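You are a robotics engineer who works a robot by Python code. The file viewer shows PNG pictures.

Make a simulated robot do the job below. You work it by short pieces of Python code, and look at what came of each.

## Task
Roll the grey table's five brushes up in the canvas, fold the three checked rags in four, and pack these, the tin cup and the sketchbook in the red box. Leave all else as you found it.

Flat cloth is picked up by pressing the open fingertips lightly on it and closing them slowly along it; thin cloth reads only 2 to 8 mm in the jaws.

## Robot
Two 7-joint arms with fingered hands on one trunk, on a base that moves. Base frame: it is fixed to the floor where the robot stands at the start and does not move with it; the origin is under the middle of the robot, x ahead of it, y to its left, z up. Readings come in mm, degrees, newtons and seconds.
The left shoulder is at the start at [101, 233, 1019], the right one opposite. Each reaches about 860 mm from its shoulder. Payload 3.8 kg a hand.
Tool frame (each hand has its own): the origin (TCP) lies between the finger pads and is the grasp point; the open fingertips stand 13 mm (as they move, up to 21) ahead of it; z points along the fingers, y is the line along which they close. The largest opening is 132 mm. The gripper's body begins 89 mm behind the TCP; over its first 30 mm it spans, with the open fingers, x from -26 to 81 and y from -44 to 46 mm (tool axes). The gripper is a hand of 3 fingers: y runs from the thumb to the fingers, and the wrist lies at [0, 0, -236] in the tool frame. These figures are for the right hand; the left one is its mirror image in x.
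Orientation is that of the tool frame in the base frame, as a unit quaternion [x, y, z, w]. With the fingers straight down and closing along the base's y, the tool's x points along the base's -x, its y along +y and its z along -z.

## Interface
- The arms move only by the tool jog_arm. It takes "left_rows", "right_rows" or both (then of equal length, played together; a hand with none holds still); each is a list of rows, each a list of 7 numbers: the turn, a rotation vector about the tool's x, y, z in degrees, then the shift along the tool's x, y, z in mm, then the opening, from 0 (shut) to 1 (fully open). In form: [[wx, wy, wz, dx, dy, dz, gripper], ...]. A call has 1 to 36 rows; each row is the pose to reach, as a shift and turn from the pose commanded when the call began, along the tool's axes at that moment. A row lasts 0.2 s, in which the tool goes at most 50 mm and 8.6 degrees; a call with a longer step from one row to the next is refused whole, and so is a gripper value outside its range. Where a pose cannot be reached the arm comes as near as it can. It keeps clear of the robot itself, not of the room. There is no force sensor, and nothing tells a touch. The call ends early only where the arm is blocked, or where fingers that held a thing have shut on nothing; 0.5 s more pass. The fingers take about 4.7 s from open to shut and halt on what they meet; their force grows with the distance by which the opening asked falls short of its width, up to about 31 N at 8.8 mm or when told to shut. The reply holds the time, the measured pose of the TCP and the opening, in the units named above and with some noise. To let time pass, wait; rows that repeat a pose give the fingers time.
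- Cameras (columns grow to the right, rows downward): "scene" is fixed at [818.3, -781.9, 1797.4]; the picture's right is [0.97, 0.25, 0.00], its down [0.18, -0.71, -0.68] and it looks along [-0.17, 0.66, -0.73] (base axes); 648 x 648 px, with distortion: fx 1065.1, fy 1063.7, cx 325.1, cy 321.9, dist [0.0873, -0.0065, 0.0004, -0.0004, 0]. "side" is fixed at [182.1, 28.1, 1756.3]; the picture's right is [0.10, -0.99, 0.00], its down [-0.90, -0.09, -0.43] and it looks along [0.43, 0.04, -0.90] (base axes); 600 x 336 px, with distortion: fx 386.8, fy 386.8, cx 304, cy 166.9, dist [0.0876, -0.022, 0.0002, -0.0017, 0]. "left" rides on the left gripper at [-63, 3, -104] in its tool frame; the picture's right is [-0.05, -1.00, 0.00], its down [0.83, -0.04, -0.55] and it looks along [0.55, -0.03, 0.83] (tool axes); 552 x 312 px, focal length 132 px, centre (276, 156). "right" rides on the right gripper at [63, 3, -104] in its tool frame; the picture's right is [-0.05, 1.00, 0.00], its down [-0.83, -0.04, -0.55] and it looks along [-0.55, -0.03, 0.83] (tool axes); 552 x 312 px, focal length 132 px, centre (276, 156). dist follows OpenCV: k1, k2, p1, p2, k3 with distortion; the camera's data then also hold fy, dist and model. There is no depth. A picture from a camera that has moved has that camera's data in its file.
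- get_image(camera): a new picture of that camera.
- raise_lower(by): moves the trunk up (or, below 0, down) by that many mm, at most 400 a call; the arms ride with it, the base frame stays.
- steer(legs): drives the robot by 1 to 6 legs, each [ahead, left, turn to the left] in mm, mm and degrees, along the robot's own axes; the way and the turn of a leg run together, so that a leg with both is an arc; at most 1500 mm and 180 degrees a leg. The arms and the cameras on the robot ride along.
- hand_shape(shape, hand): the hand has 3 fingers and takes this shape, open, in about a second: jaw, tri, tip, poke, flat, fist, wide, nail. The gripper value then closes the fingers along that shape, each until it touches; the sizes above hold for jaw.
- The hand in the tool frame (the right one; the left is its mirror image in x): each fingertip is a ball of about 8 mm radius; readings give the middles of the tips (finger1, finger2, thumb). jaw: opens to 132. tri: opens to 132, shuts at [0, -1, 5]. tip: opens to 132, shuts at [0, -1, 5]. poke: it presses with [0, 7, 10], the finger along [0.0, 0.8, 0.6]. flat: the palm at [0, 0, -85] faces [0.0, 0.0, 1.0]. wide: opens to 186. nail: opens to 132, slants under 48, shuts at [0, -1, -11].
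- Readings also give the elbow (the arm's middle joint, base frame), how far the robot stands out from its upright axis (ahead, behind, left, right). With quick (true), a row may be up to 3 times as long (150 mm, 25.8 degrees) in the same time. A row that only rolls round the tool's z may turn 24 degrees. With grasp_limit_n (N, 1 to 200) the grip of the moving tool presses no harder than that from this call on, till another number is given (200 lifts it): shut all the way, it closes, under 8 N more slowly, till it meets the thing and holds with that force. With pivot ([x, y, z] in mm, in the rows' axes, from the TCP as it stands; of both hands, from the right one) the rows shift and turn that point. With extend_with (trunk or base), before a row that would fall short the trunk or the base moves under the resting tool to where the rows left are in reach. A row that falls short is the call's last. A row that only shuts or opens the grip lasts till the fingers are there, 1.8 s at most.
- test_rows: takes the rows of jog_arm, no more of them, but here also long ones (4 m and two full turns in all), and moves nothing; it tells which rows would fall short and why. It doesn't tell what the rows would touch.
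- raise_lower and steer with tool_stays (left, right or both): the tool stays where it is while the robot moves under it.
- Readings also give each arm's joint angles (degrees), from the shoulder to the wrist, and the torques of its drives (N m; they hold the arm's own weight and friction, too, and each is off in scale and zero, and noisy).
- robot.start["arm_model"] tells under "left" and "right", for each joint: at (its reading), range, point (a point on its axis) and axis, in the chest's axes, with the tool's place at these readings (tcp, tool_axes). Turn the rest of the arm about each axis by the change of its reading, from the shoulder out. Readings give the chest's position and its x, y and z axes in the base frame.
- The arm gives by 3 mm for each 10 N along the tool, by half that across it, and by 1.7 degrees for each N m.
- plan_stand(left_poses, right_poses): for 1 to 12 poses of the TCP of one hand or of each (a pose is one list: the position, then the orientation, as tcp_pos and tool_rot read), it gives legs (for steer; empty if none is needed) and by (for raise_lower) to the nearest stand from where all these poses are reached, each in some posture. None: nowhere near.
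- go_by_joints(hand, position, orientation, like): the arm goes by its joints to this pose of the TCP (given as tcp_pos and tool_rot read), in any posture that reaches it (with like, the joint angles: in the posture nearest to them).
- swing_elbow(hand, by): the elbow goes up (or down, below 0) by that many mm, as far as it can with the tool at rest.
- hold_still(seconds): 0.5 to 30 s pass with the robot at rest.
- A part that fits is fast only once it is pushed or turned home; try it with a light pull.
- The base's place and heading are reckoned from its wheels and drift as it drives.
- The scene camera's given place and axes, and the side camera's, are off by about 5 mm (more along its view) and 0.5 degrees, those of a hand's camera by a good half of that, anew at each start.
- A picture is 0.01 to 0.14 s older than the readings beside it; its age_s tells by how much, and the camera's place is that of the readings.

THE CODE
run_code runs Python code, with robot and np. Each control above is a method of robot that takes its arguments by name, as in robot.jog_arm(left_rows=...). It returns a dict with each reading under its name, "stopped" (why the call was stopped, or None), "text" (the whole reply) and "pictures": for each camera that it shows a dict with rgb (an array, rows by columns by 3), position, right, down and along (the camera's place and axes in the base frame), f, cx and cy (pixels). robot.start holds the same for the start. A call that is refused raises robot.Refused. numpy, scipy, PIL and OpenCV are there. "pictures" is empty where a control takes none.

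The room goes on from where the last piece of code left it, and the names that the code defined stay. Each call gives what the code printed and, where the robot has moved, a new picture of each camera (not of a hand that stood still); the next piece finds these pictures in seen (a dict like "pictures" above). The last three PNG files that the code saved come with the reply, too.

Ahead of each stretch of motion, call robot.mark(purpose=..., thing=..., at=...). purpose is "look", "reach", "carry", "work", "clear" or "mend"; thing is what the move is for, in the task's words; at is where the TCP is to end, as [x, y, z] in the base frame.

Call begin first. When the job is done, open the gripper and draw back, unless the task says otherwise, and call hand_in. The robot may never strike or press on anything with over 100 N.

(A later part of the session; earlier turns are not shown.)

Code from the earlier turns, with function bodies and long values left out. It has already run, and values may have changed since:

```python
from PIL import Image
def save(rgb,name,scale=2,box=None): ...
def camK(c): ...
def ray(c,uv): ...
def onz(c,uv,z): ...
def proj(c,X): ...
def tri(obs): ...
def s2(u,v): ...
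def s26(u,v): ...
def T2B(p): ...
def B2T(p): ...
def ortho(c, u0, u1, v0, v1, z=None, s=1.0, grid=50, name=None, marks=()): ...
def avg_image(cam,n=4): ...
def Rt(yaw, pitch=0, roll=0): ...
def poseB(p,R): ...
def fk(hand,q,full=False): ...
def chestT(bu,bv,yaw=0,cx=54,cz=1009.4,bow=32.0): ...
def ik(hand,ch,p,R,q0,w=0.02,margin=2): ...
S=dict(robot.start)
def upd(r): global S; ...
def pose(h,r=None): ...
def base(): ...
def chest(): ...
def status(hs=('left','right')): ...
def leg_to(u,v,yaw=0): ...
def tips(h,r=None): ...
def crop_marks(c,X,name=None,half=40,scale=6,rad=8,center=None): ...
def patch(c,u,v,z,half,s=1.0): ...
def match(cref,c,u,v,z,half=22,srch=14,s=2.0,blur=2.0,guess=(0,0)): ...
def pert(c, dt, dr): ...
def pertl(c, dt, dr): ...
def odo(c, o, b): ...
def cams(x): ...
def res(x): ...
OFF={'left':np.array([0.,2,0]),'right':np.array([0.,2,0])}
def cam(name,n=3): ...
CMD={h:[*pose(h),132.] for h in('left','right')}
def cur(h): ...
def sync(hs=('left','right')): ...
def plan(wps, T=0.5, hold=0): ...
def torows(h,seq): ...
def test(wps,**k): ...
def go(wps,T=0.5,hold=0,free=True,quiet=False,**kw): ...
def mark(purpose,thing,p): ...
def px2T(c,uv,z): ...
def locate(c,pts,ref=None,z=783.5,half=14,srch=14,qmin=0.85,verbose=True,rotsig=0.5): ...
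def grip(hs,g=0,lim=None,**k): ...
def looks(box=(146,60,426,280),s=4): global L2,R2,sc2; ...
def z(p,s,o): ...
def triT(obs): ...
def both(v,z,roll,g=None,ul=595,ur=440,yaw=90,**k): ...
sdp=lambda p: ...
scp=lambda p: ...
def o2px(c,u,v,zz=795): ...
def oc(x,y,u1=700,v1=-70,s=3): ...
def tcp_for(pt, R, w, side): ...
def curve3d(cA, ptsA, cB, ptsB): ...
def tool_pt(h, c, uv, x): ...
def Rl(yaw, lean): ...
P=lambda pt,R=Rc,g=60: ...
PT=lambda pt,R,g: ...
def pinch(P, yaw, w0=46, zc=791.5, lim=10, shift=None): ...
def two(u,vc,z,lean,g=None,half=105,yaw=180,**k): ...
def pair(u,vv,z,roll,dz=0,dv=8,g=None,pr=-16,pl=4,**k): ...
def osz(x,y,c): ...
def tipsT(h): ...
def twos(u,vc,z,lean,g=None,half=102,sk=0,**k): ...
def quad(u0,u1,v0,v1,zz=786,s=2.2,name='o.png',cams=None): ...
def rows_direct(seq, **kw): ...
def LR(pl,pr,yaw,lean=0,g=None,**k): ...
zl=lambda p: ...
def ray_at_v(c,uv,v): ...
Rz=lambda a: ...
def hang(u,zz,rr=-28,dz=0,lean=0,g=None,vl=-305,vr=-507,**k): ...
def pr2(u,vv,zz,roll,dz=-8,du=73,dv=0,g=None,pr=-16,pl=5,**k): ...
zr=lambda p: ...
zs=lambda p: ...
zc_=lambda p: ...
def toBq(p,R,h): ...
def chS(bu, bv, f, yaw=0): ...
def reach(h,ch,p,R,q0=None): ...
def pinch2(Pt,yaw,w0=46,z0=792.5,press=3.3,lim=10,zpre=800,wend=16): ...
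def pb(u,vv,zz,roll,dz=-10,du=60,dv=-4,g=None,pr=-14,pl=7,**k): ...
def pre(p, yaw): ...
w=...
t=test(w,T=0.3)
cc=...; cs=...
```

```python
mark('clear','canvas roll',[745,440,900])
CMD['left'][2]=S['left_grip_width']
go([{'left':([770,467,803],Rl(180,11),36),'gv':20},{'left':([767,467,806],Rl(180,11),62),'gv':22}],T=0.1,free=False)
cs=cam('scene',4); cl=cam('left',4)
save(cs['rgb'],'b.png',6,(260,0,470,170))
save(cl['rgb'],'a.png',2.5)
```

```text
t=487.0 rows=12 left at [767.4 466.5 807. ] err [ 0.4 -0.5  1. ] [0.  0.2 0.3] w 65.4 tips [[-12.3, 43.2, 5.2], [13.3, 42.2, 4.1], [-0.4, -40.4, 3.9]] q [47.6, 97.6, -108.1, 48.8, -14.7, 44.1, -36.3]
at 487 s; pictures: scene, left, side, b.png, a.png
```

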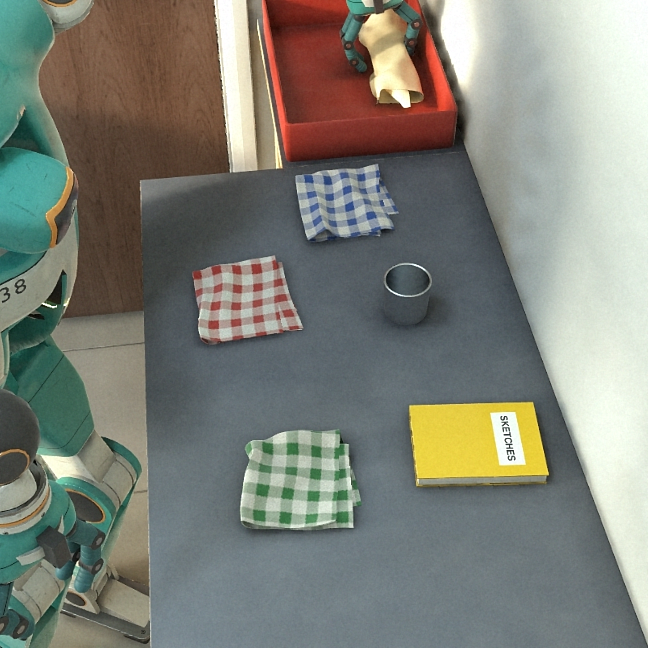

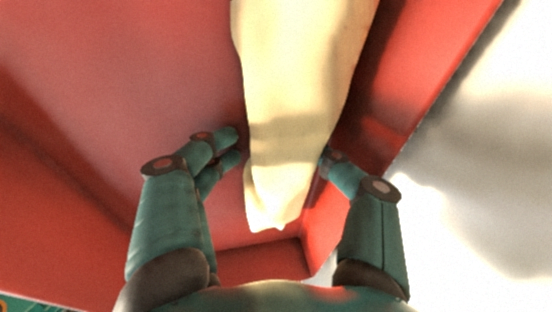

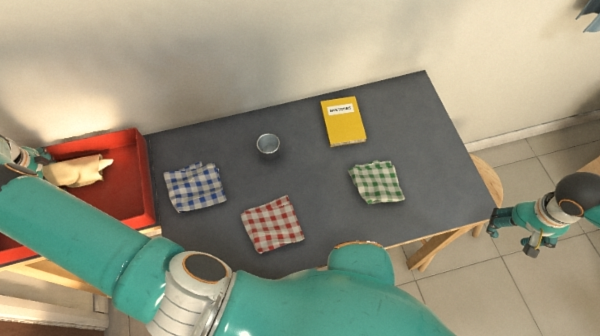

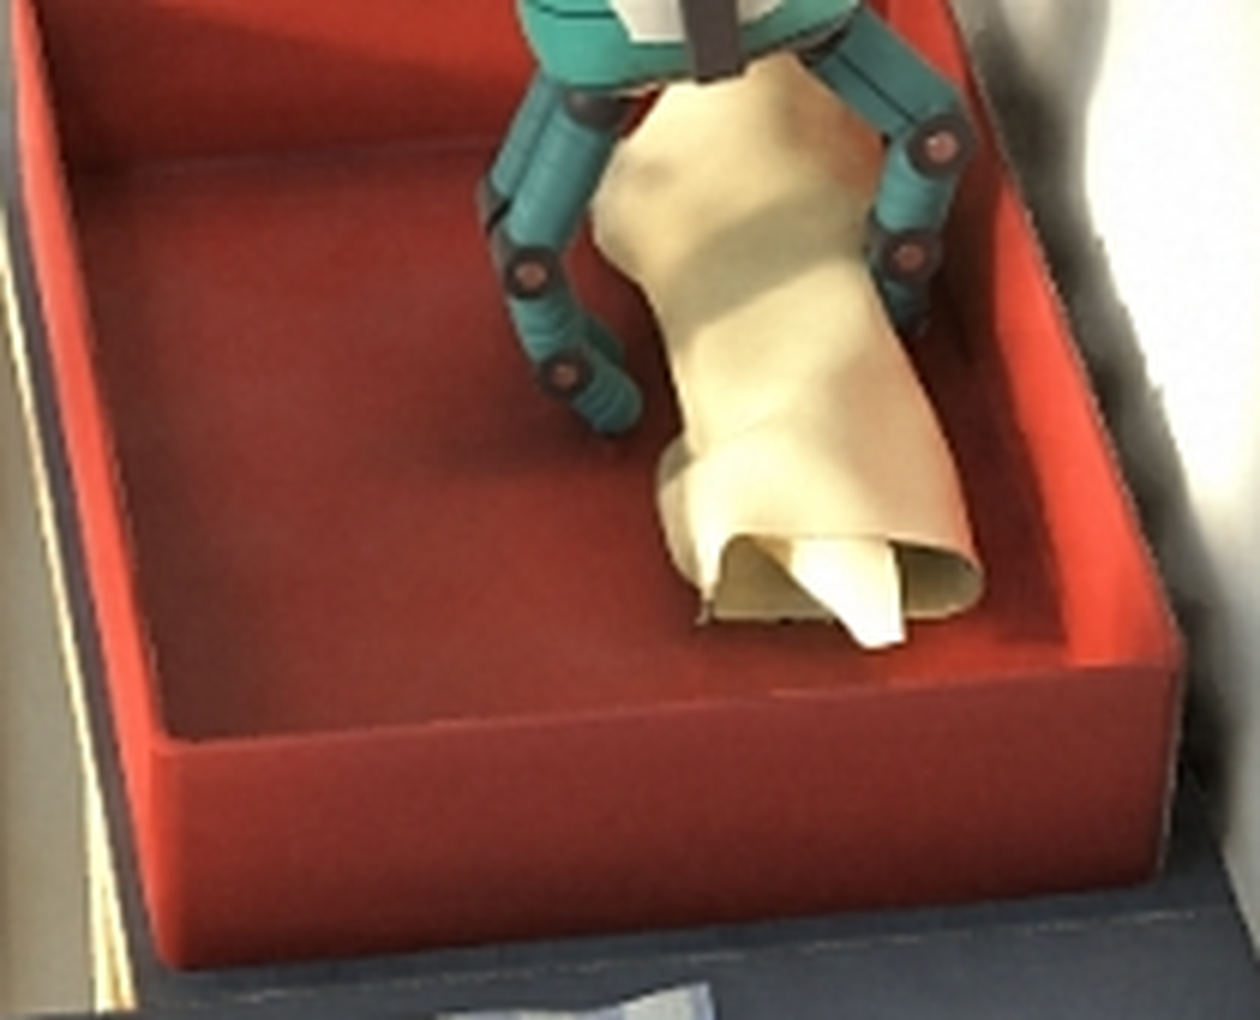

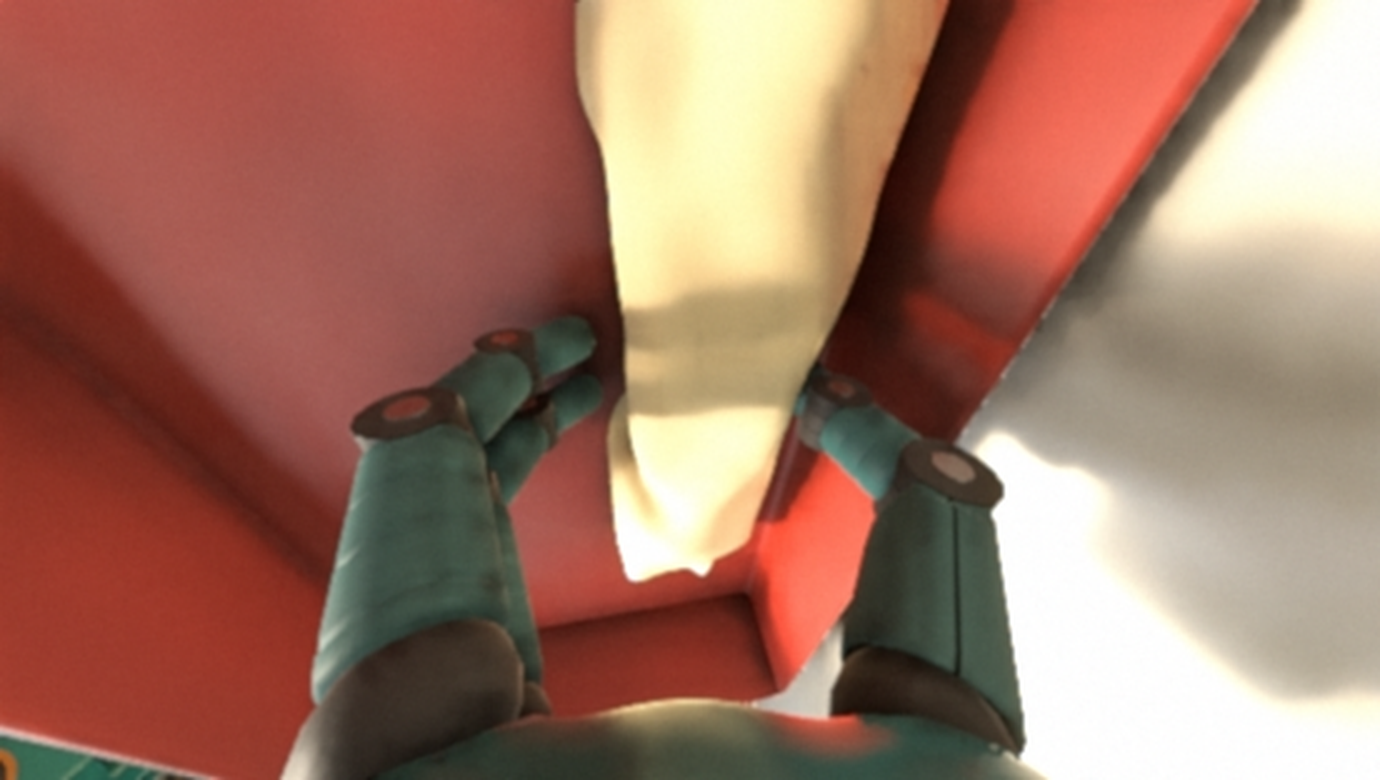

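```python
def onv(c,uv,v):
    a=px2T(c,uv,800);b=px2T(c,uv,900);t=(v-a[1])/(b[1]-a[1]);return a+t*(b-a)
p,R=pose('left');p=p-OFF['left']
print('thumb knuckle',R.T@(onv(cs,(416.7,24.5),458)-p),'finger knuckle',R.T@(onv(cs,(348,45.3),447)-p))
CMD['left'][2]=S['left_grip_width']
w=[{'left':([770,467,818],Rl(180,13),66),'v':45},{'left':([772,467,850],Rl(180,12),66),'v':90},{'left':([755,430,900],Rl(180,7),64),'v':170},
   {'left':([660,200,900],Rl(180,0),60),'v':260},{'left':([643,146,850],Rl(180,-1.5),58),'v':170},{'left':([642,145,825],Rl(180,-1.5),58),'v':110}]
t=test(w,T=0.4); print(t['text'][:100])
if 'every row' in t['text']:
    mark('reach','blue rag',[642,145,796])
    go(w,T=0.4)
    cs=cam('scene',4); cc=cam('side',4); cl=cam('left',4)
    save(cs['rgb'],'b.png',6,(260,0,470,170))
    a=ortho(cl,540,780,20,260,z=790,s=2.6,grid=20); b=ortho(cs,540,780,20,260,z=790,s=2.6,grid=20)
    Image.fromarray(np.hstack([a,b])).save('o.png')
```

```text
thumb knuckle [  8.7 -58.2 -49.7] finger knuckle [ 19.2  56.5 -51. ]
15 rows: every row is in reach
left fingertips at the last pose, as now bent (base frame): [[501.0, 375.0, 826.0], [511.0, 353.0, 826.0], [582.0, 394.0, 825.0]]
every row is in reach
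left fingertips at the last pose, as now bent (base frame): [[501.0, 375.0, 82
Traceback (most recent call last):
  File "code224", line 11, in <module>
    go(w,T=0.4)
    ~~^^^^^^^^^
  File "code11", line 45, in go
    r=upd(robot.jog_arm(**{h+'_rows':torows(h,s[a:b]) for h,s in P.items()},**kw))
          ~~~~~~~~~~~~~^^^^^^^^^^^^^^^^^^^^^^^^^^^^^^^^^^^^^^^^^^^^^^^^^^^^^^^^^^
Refused: row 8 steps farther than a row can; nothing moved
at 487 s; pictures: scene, side
```

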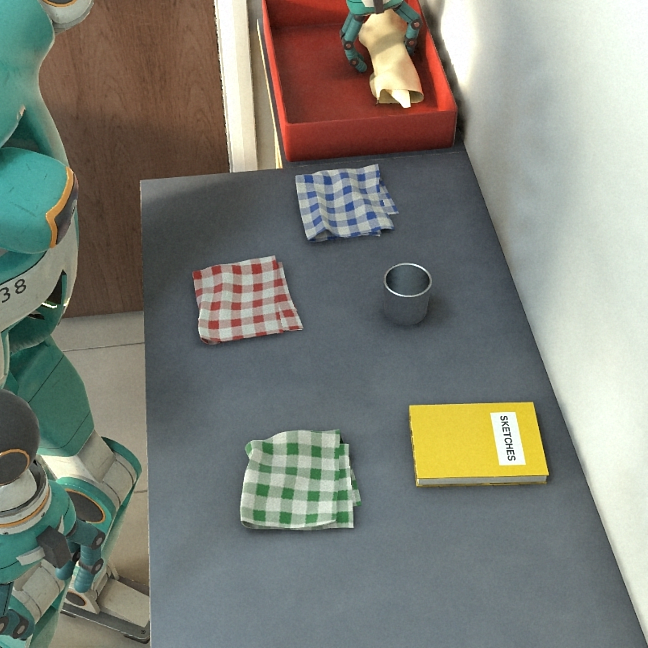

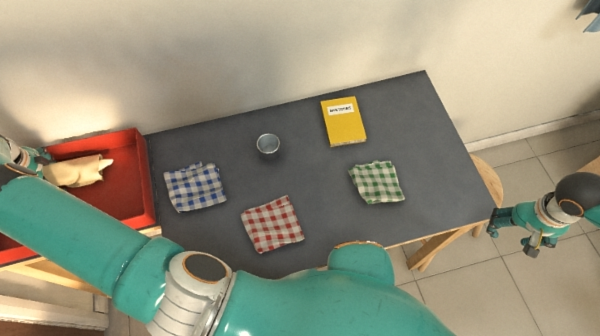

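```python
w[3]['v']=225
go(w,T=0.4)
cs=cam('scene',4); cc=cam('side',4); cl=cam('left',4)
save(cs['rgb'],'b.png',6,(260,0,470,170))
a=ortho(cl,540,780,20,260,z=790,s=2.6,grid=20); b=ortho(cs,540,780,20,260,z=790,s=2.6,grid=20)
Image.fromarray(np.hstack([a,b])).save('o.png')
```

```text
t=490.9 rows=16 left at [641.4 144.7 824.4] err [-0.6 -0.3 -0.6] [ 0.1  0.1 -0.1] w 58.7 tips [[-11.9, 37.6, 5.0], [11.3, 37.3, 4.8], [0.7, -38.8, 3.4]] q [56.2, 106.0, -81.5, 116.4, -88.4, 52.3, 56.7]
at 491 s; pictures: scene, left, side, b.png, o.png
```

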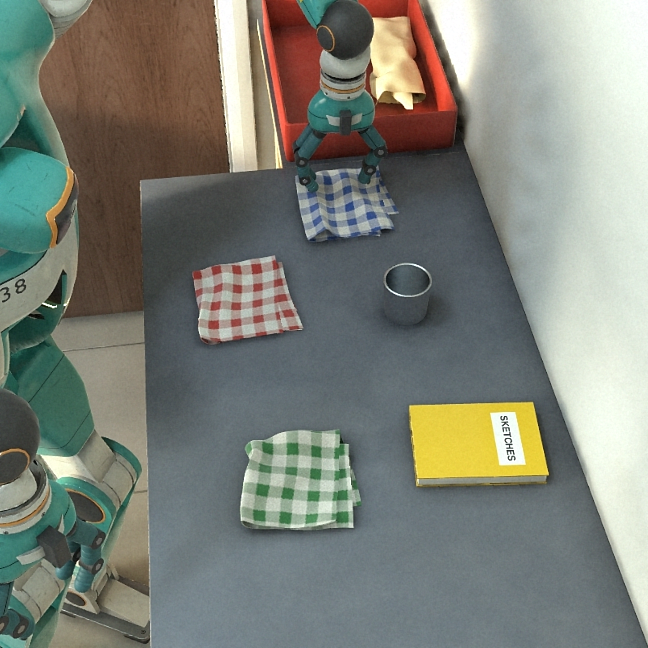

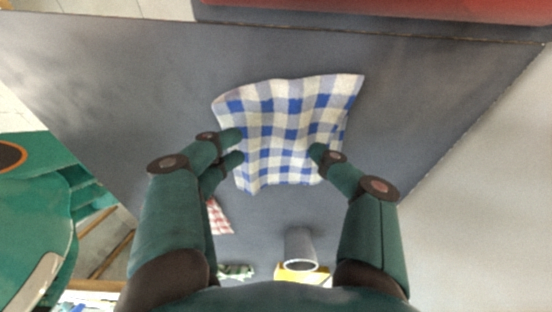

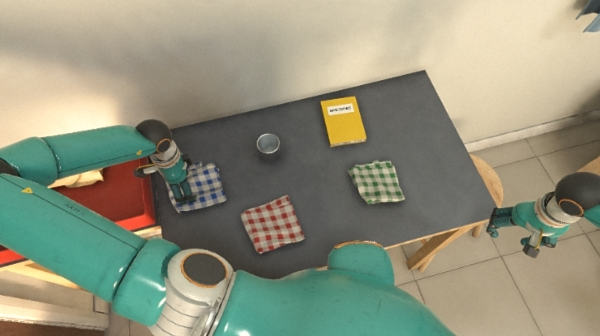

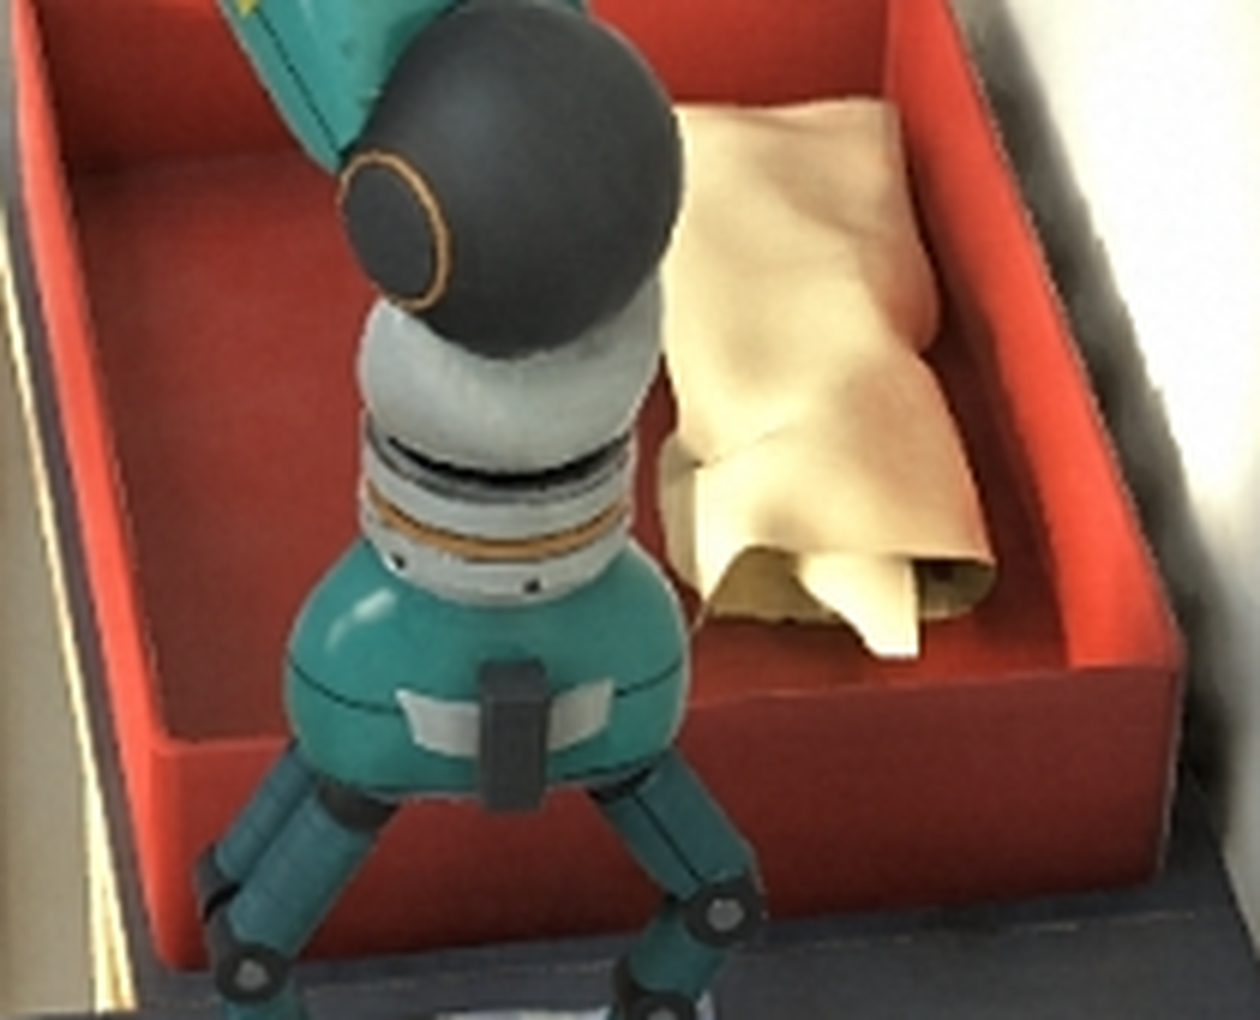

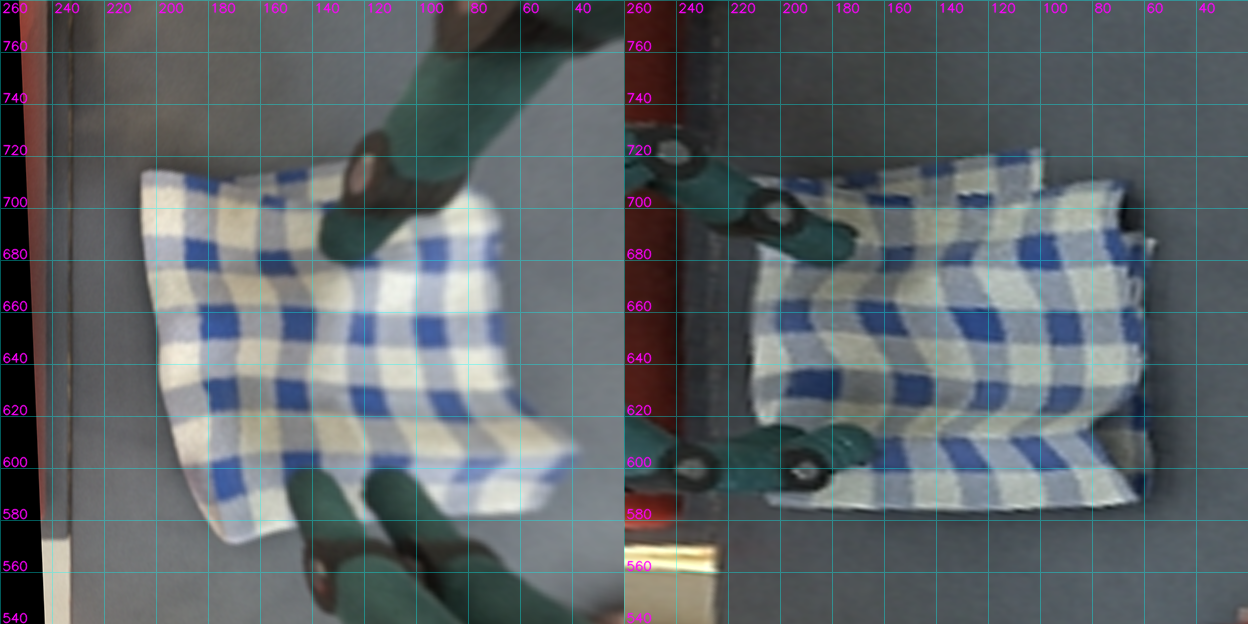

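```python
mark('reach','blue rag',[644,143,795])
zc=pinch2({'left':(644,143)},180,w0=58,z0=794.5,press=3.0,lim=12,zpre=804,wend=18)
mark('carry','blue rag',[660,530,803])
go([{'left':([644,143,822],Rl(180,-2),None),'v':60}],T=0.3)
cs=cam('scene',4); cc=cam('side',4); cl=cam('left',4)
save(cs['rgb'],'b.png',8,(270,130,430,270)); save(cl['rgb'],'a.png',4,(130,40,430,240))
```

```text
t=491.9 rows=4 left at [644.9 142.7 796.4] err [ 0.9 -0.3  1.9] [-0.  -0.3  0. ] w 58.0 tips [[-11.9, 37.6, 5.0], [11.3, 37.3, 4.8], [-0.1, -38.3, 4.0]] q [60.0, 102.2, -89.2, 113.7, -91.4, 48.7, 58.4]
zc {'left': np.float64(793.4000000000001)}
t=494.2 rows=9 left at [645.  143.1 795.2] err [1.  0.1 1.8] [-0.  -0.2  0.1] w 17.9 tips [[-11.9, 15.4, 3.9], [11.3, 14.4, 4.3], [-0.3, -12.6, 2.2]] q [60.1, 101.3, -89.0, 111.7, -87.8, 50.1, 55.4]
t=494.6 rows=1 left at [644.9 143.1 795.3] err [0.9 0.1 1.9] [-0.  -0.2  0.1] w 17.3 tips [[-11.6, 13.9, 3.9], [11.3, 14.4, 4.3], [-0.3, -12.6, 2.2]] q [60.1, 101.4, -89.0, 111.8, -87.9, 50.1, 55.5]
t=496.0 rows=4 left at [643.7 143.3 822. ] err [-0.3  0.3  0. ] [-0.1  0.2  0.1] w 10.4 tips [[-12.0, 11.1, 4.3], [12.0, 10.7, 4.3], [0.1, -9.6, 2.2]] q [61.4, 105.1, -87.1, 115.2, -87.5, 52.2, 56.0]
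at 496 s; pictures: scene, left, side, b.png, a.png
```

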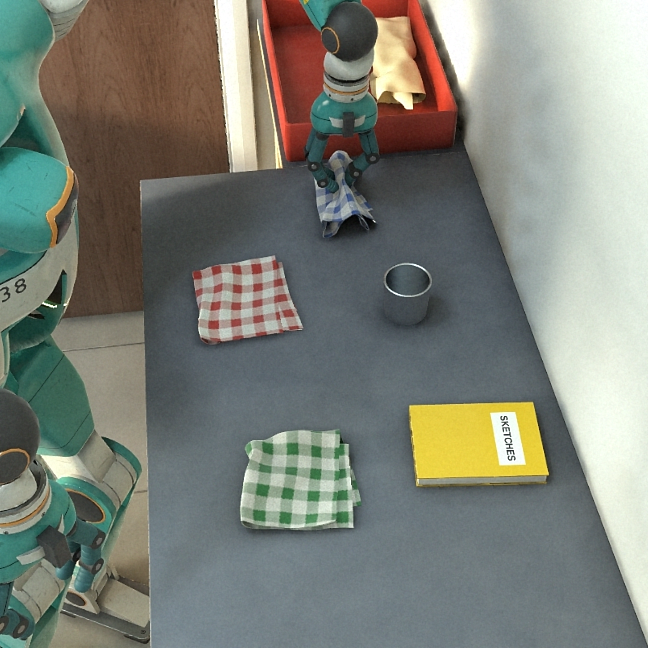

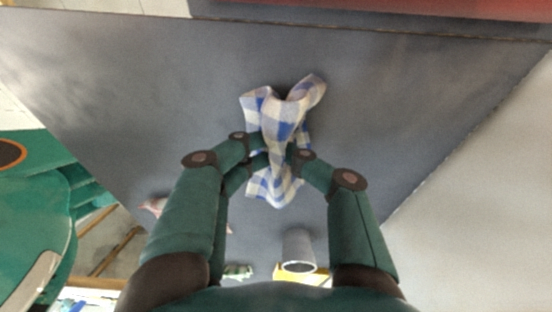

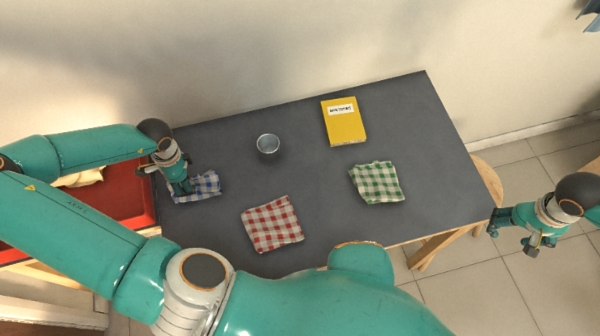

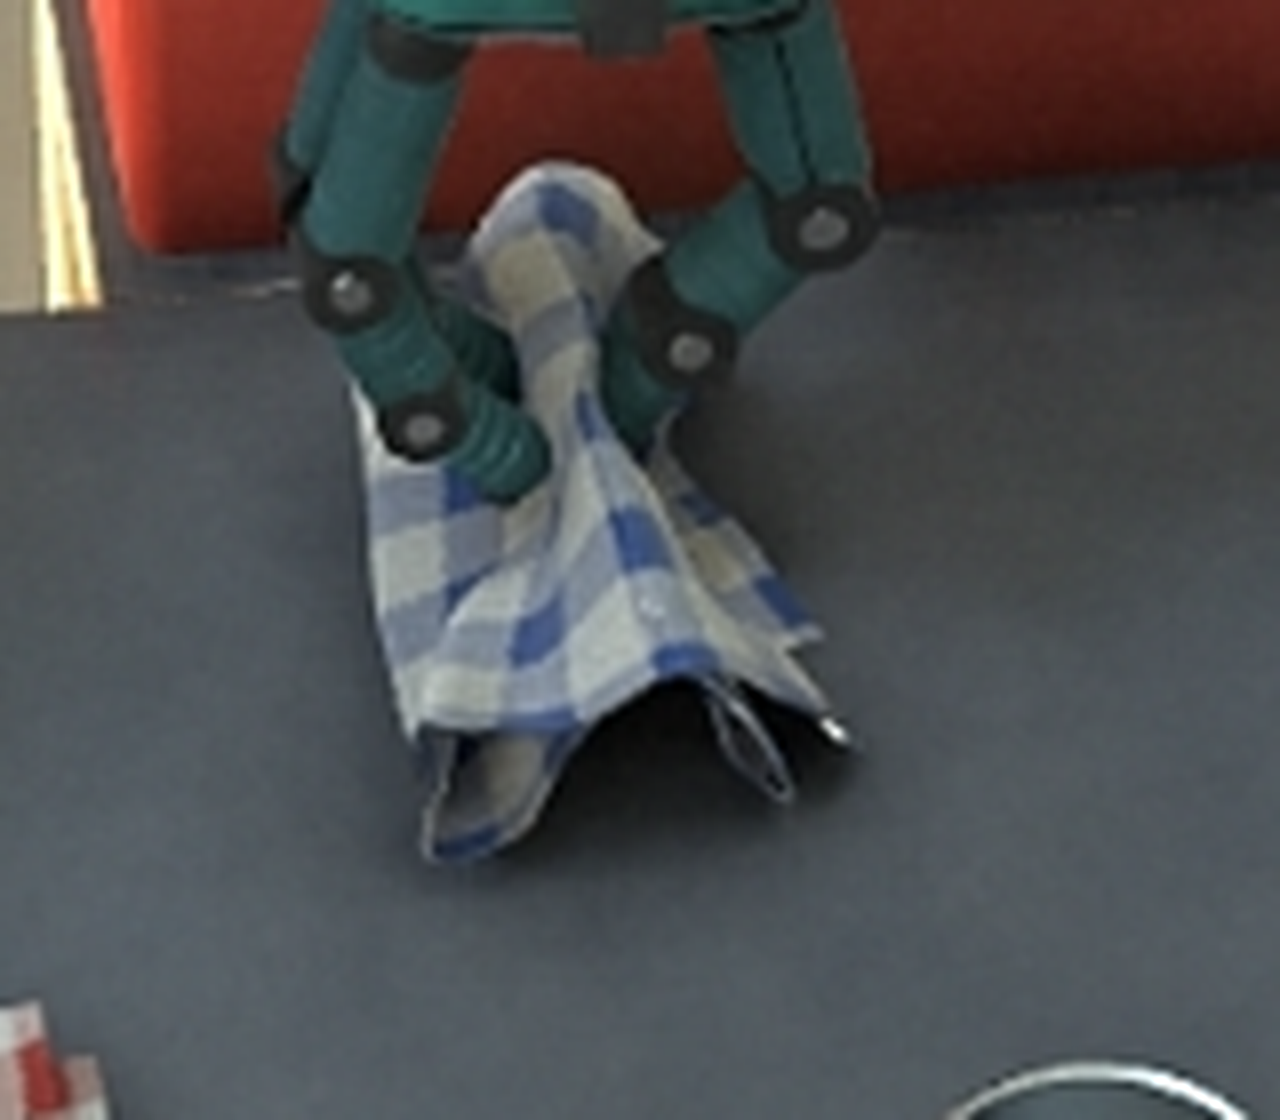

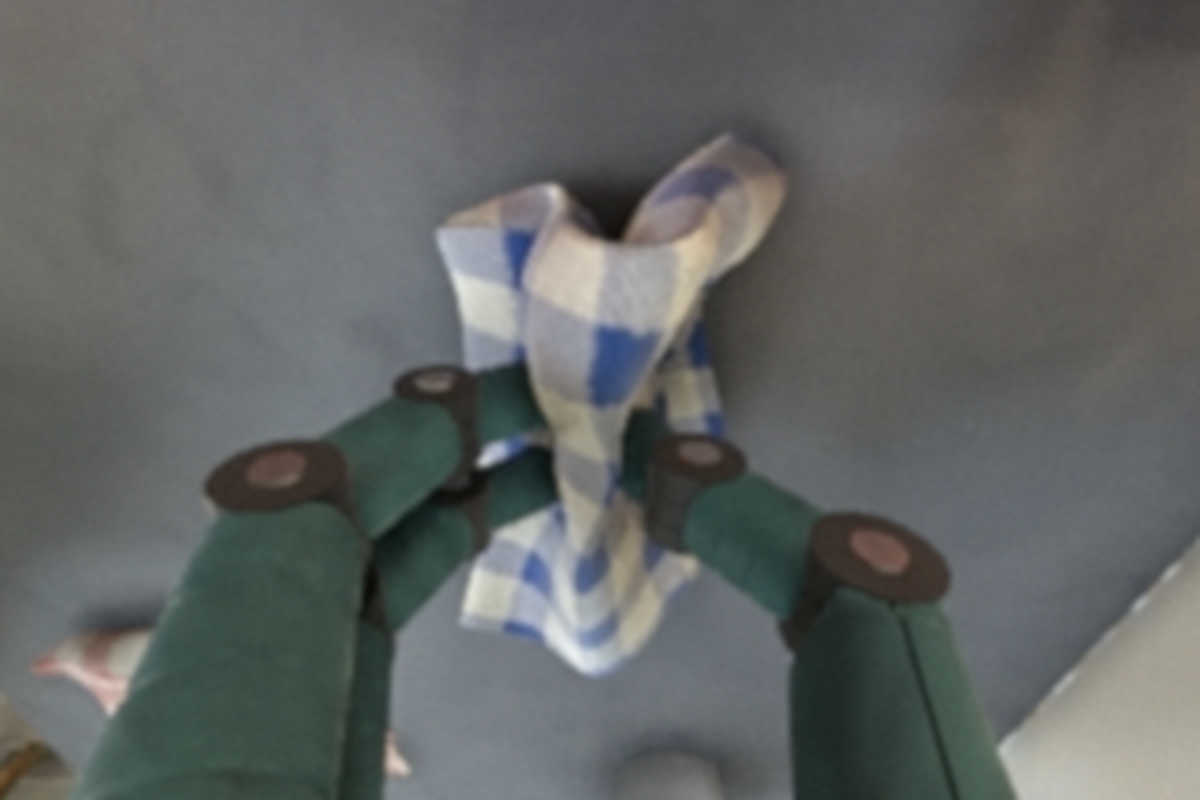

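```python
w=[{'left':([646,160,925],Rl(180,-2),None),'v':170},{'left':([660,480,925],Rl(180,-2),None),'v':225},{'left':([660,522,862],Rl(180,-2),None),'v':150}]
t=test(w,T=0.5); print(t['text'][:100])
if 'every row' in t['text']:
    go(w,T=0.5)
    cs=cam('scene',4); cc=cam('side',4); cl=cam('left',4)
    save(cs['rgb'],'b.png',6,(260,0,470,170)); save(cl['rgb'],'a.png',3,(80,0,480,260))
```

```text
15 rows: every row is in reach
left fingertips at the last pose, as now bent (base frame): [[406.0, 743.0, 863.0], [416.0, 721.0, 863.0], [430.0, 739.0, 864.0]]
every row is in reach
left fingertips at the last pose, as now bent (base frame): [[406.0, 743.0, 86
t=499.5 rows=15 left at [659.9 522.8 861.2] err [-0.1  0.8 -0.8] [-0.1  0.2 -0.3] w 9.9 tips [[-12.0, 11.1, 4.3], [11.9, 10.0, 4.2], [0.1, -9.6, 2.2]] q [60.4, 107.9, -127.6, 53.3, -16.5, 57.1, -41.8]
at 500 s; pictures: scene, left, side, b.png, a.png
```

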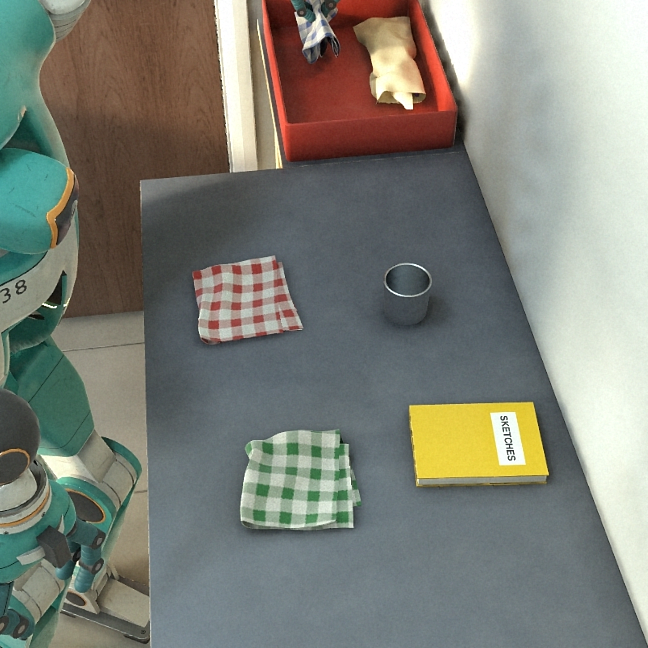

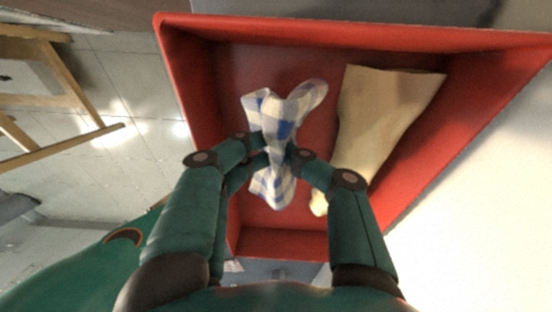

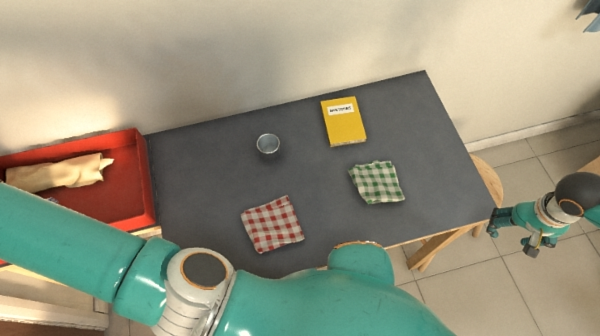

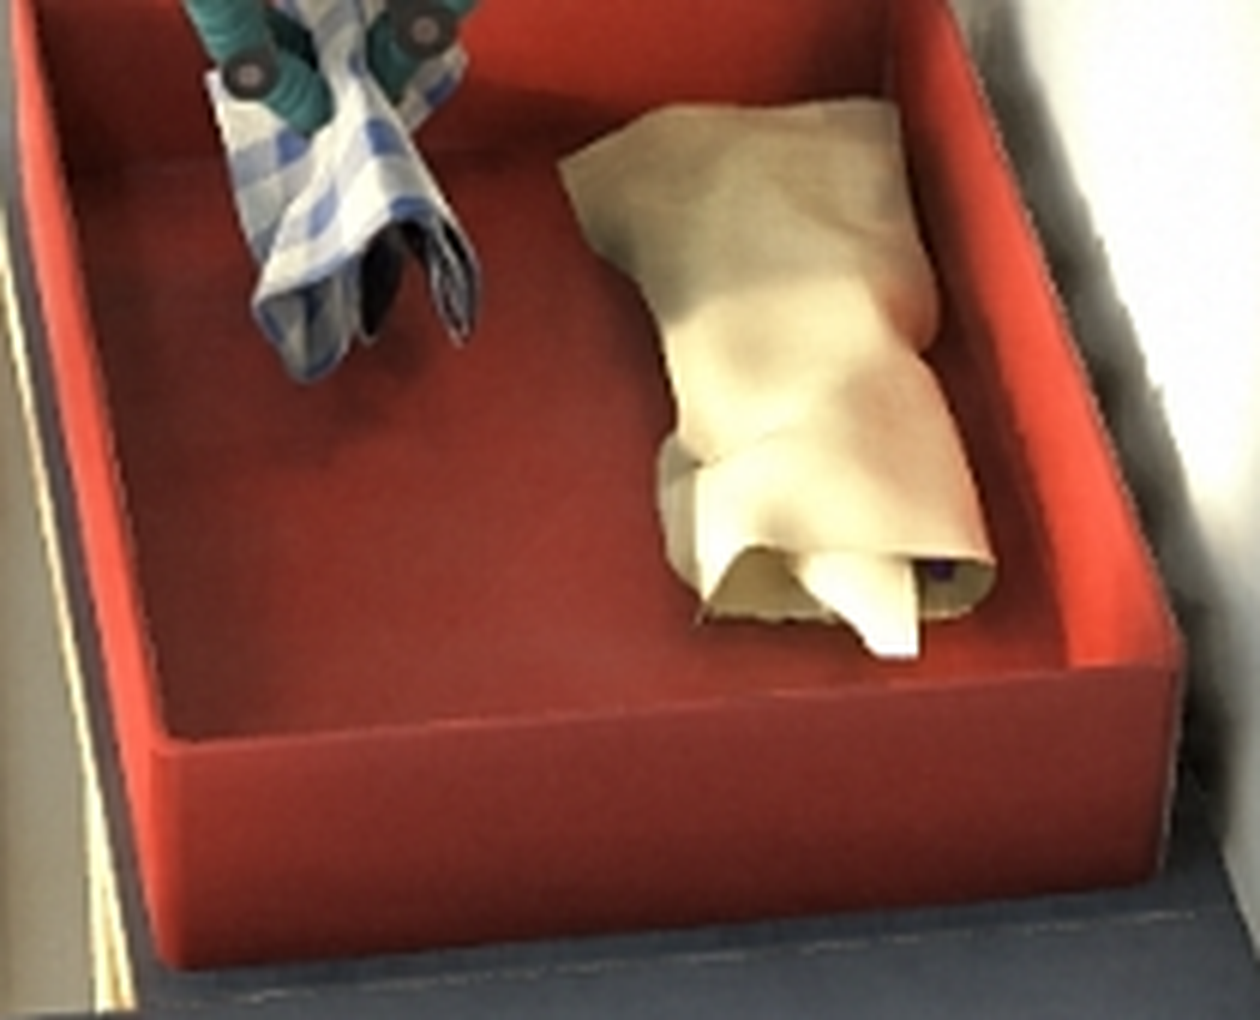

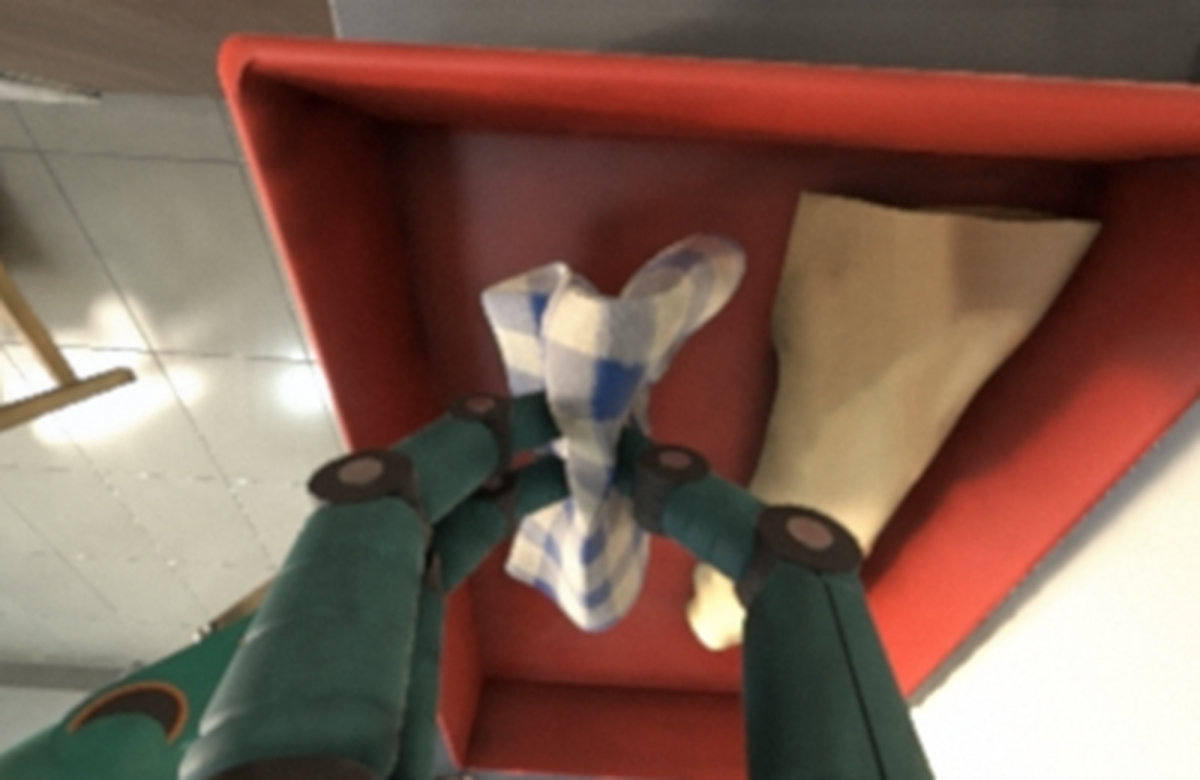

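```python
cs=cam('scene',8); cl=cam('left',8)
save(cs['rgb'],'b.png',14,(285,0,360,75)); save(cl['rgb'],'a.png',8,(220,65,345,220))
for nm,uv in dict(nearbot=(310.8,63.7),nearout=(302.3,50.5),inner=(320.8,56.7),farbot=(336.7,57.5),crest=(327,36)).items():
    print(nm,[np.round(onv(cs,uv,v),0).tolist() for v in (440,455,470,500)])
print('dblcorner',triT([(cs,(294.5,12.5)),(cl,(241,98))]))
print('far left',triT([(cs,(337.5,9)),(cl,(327,84))]))
print('near right',triT([(cs,(302.3,50.5)),(cl,(249,190))]))
print('crest right',triT([(cs,(327,36)),(cl,(278,210))]))
a=ortho(cl,560,850,400,640,z=787,s=2.5,grid=20,name='o.png')
```

```text
nearbot [[641.0, 440.0, 823.0], [643.0, 455.0, 813.0], [645.0, 470.0, 803.0], [648.0, 500.0, 783.0]]
nearout [[628.0, 440.0, 848.0], [630.0, 455.0, 839.0], [631.0, 470.0, 829.0], [634.0, 500.0, 810.0]]
inner [[657.0, 440.0, 834.0], [659.0, 455.0, 825.0], [661.0, 470.0, 815.0], [665.0, 500.0, 795.0]]
farbot [[683.0, 440.0, 830.0], [685.0, 455.0, 821.0], [688.0, 470.0, 811.0], [692.0, 500.0, 791.0]]
crest [[668.0, 440.0, 871.0], [670.0, 455.0, 861.0], [672.0, 470.0, 852.0], [676.0, 500.0, 833.0]]
dblcorner (array([628. , 560.9, 844.4]), [1.8, 1.8])
far left (array([701.8, 574.8, 834.8]), [2.5, 2.5])
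near right (array([627. , 446.2, 844.7]), [1.5, 1.5])
crest right (array([666.7, 442.2, 869.3]), [1.3, 1.3])
at 500 s; pictures: b.png, a.png, o.png
```

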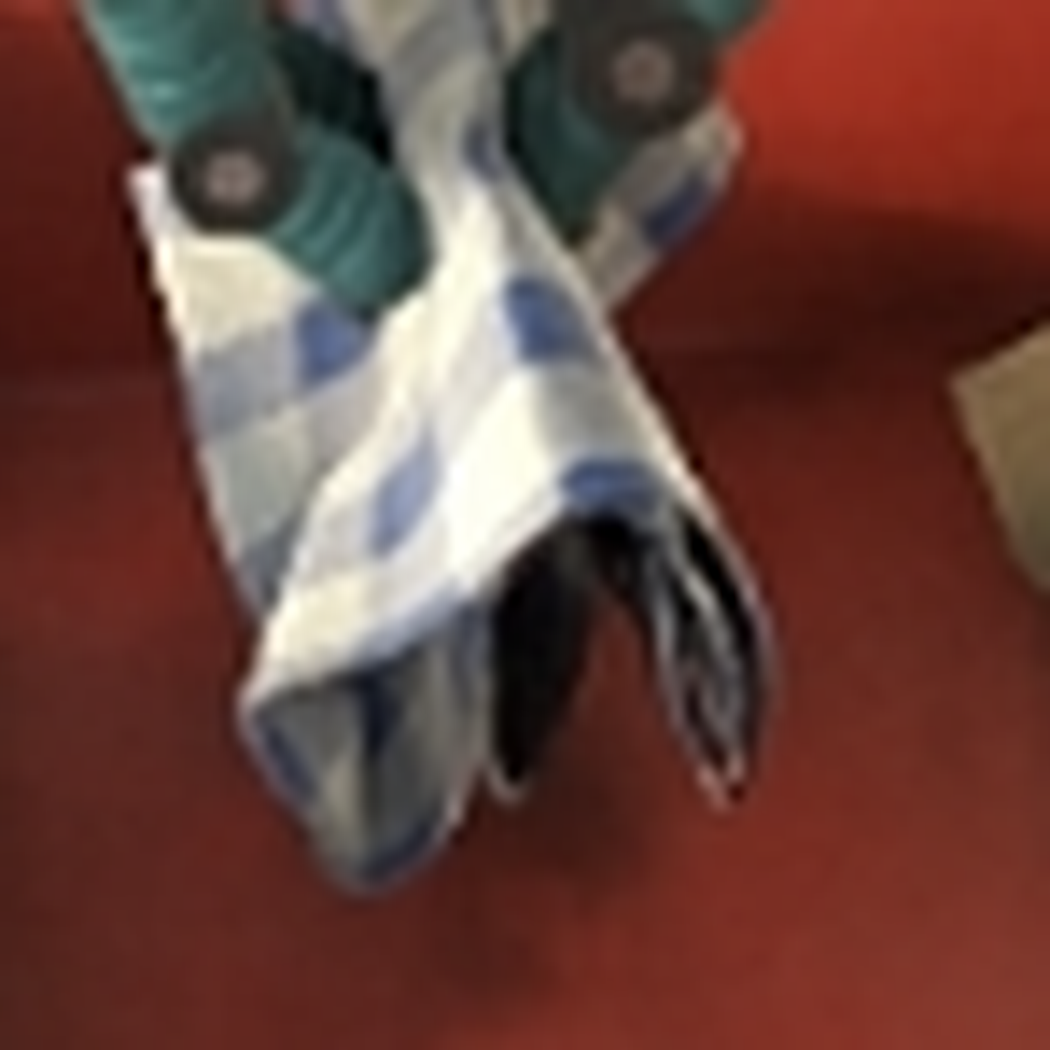

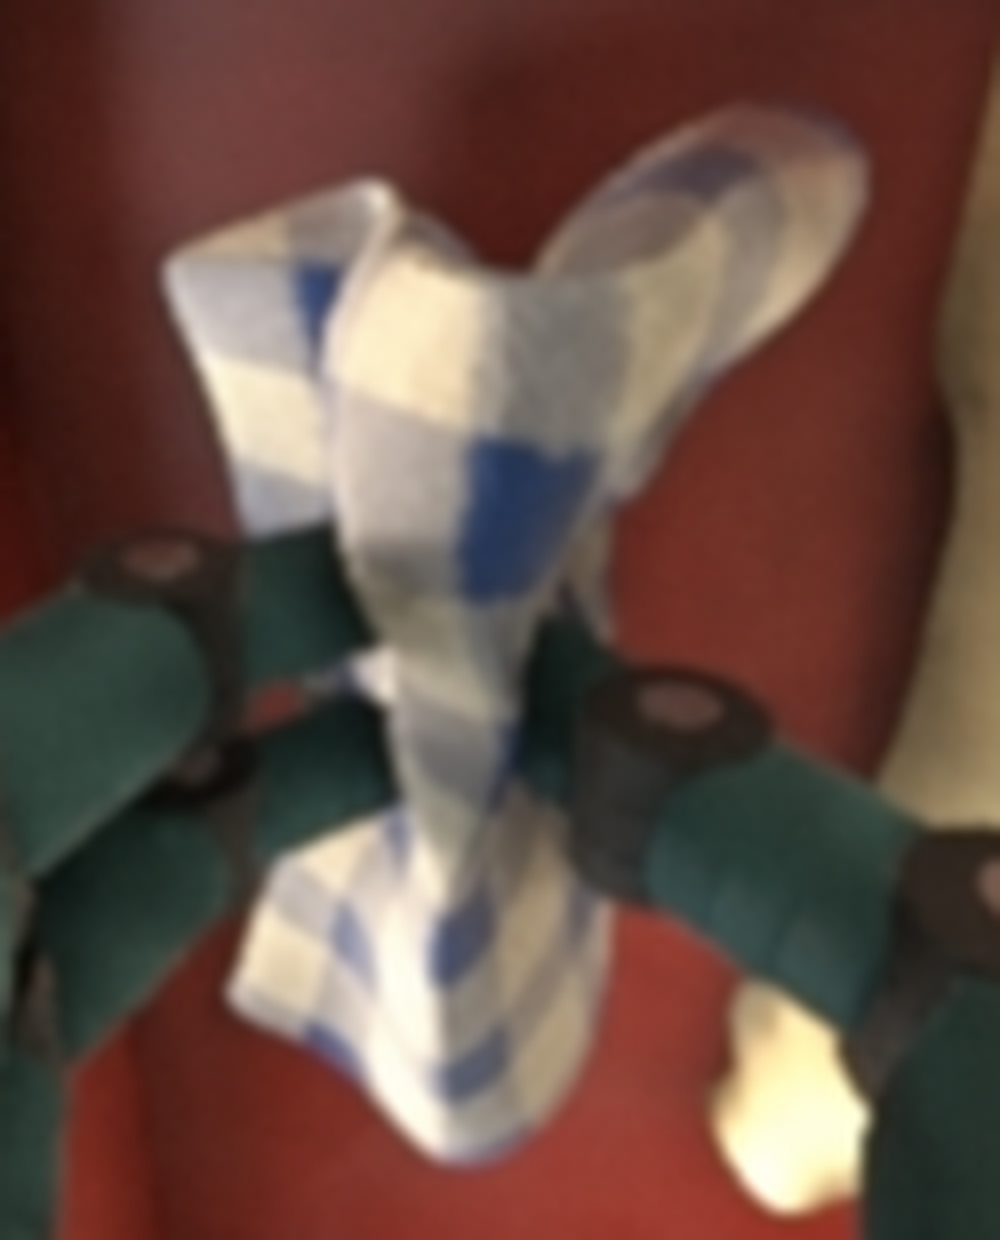

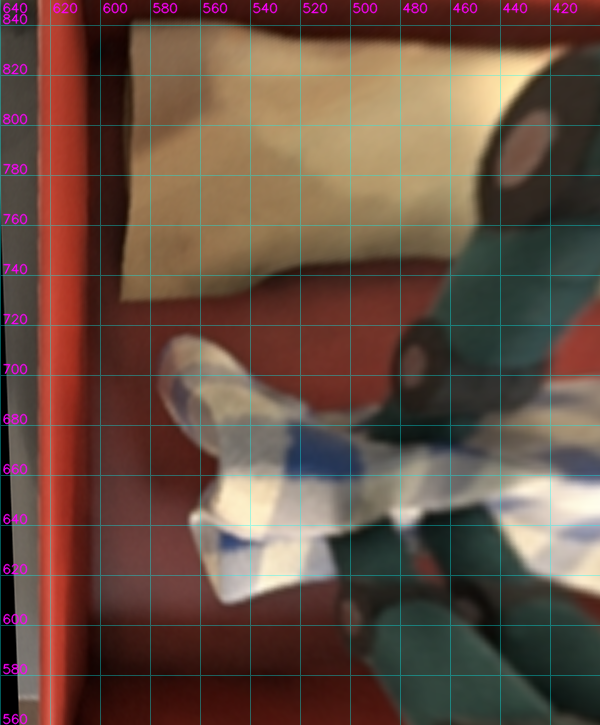

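```python
w=[{'left':([638,535,838],Rl(180,12),None),'v':70},{'left':([655,535,824],Rl(180,13),None),'v':50},{'left':([672,535,813],Rl(180,8),None),'v':50},{'left':([668,535,805],Rl(180,0),None),'v':35},{'left':([661,535,802],Rl(180,-2.5),None),'v':35}]
t=test(w,T=0.25); print(t['text'][:100])
if 'every row' in t['text']:
    go(w,T=0.25,free=False)
    cs=cam('scene',4); cc=cam('side',4); cl=cam('left',4)
    save(cs['rgb'],'b.png',10,(265,0,385,100)); save(cl['rgb'],'a.png',3,(80,0,480,260))
```

```text
11 rows: every row is in reach
left fingertips at the last pose, as now bent (base frame): [[402.0, 755.0, 803.0], [412.0, 733.0, 803.0], [426.0, 752.0, 804.0]]
every row is in reach
left fingertips at the last pose, as now bent (base frame): [[402.0, 755.0, 80
t=502.6 rows=11 left at [662.  535.5 804.1] err [1.  0.5 2.1] [ 0.3 -0.1  0. ] w 10.1 tips [[-12.0, 11.1, 4.3], [12.2, 10.7, 4.3], [0.1, -9.6, 2.2]] q [40.2, 96.6, -119.6, 42.0, -1.5, 57.1, -48.3]
at 503 s; pictures: scene, left, side, b.png, a.png
```

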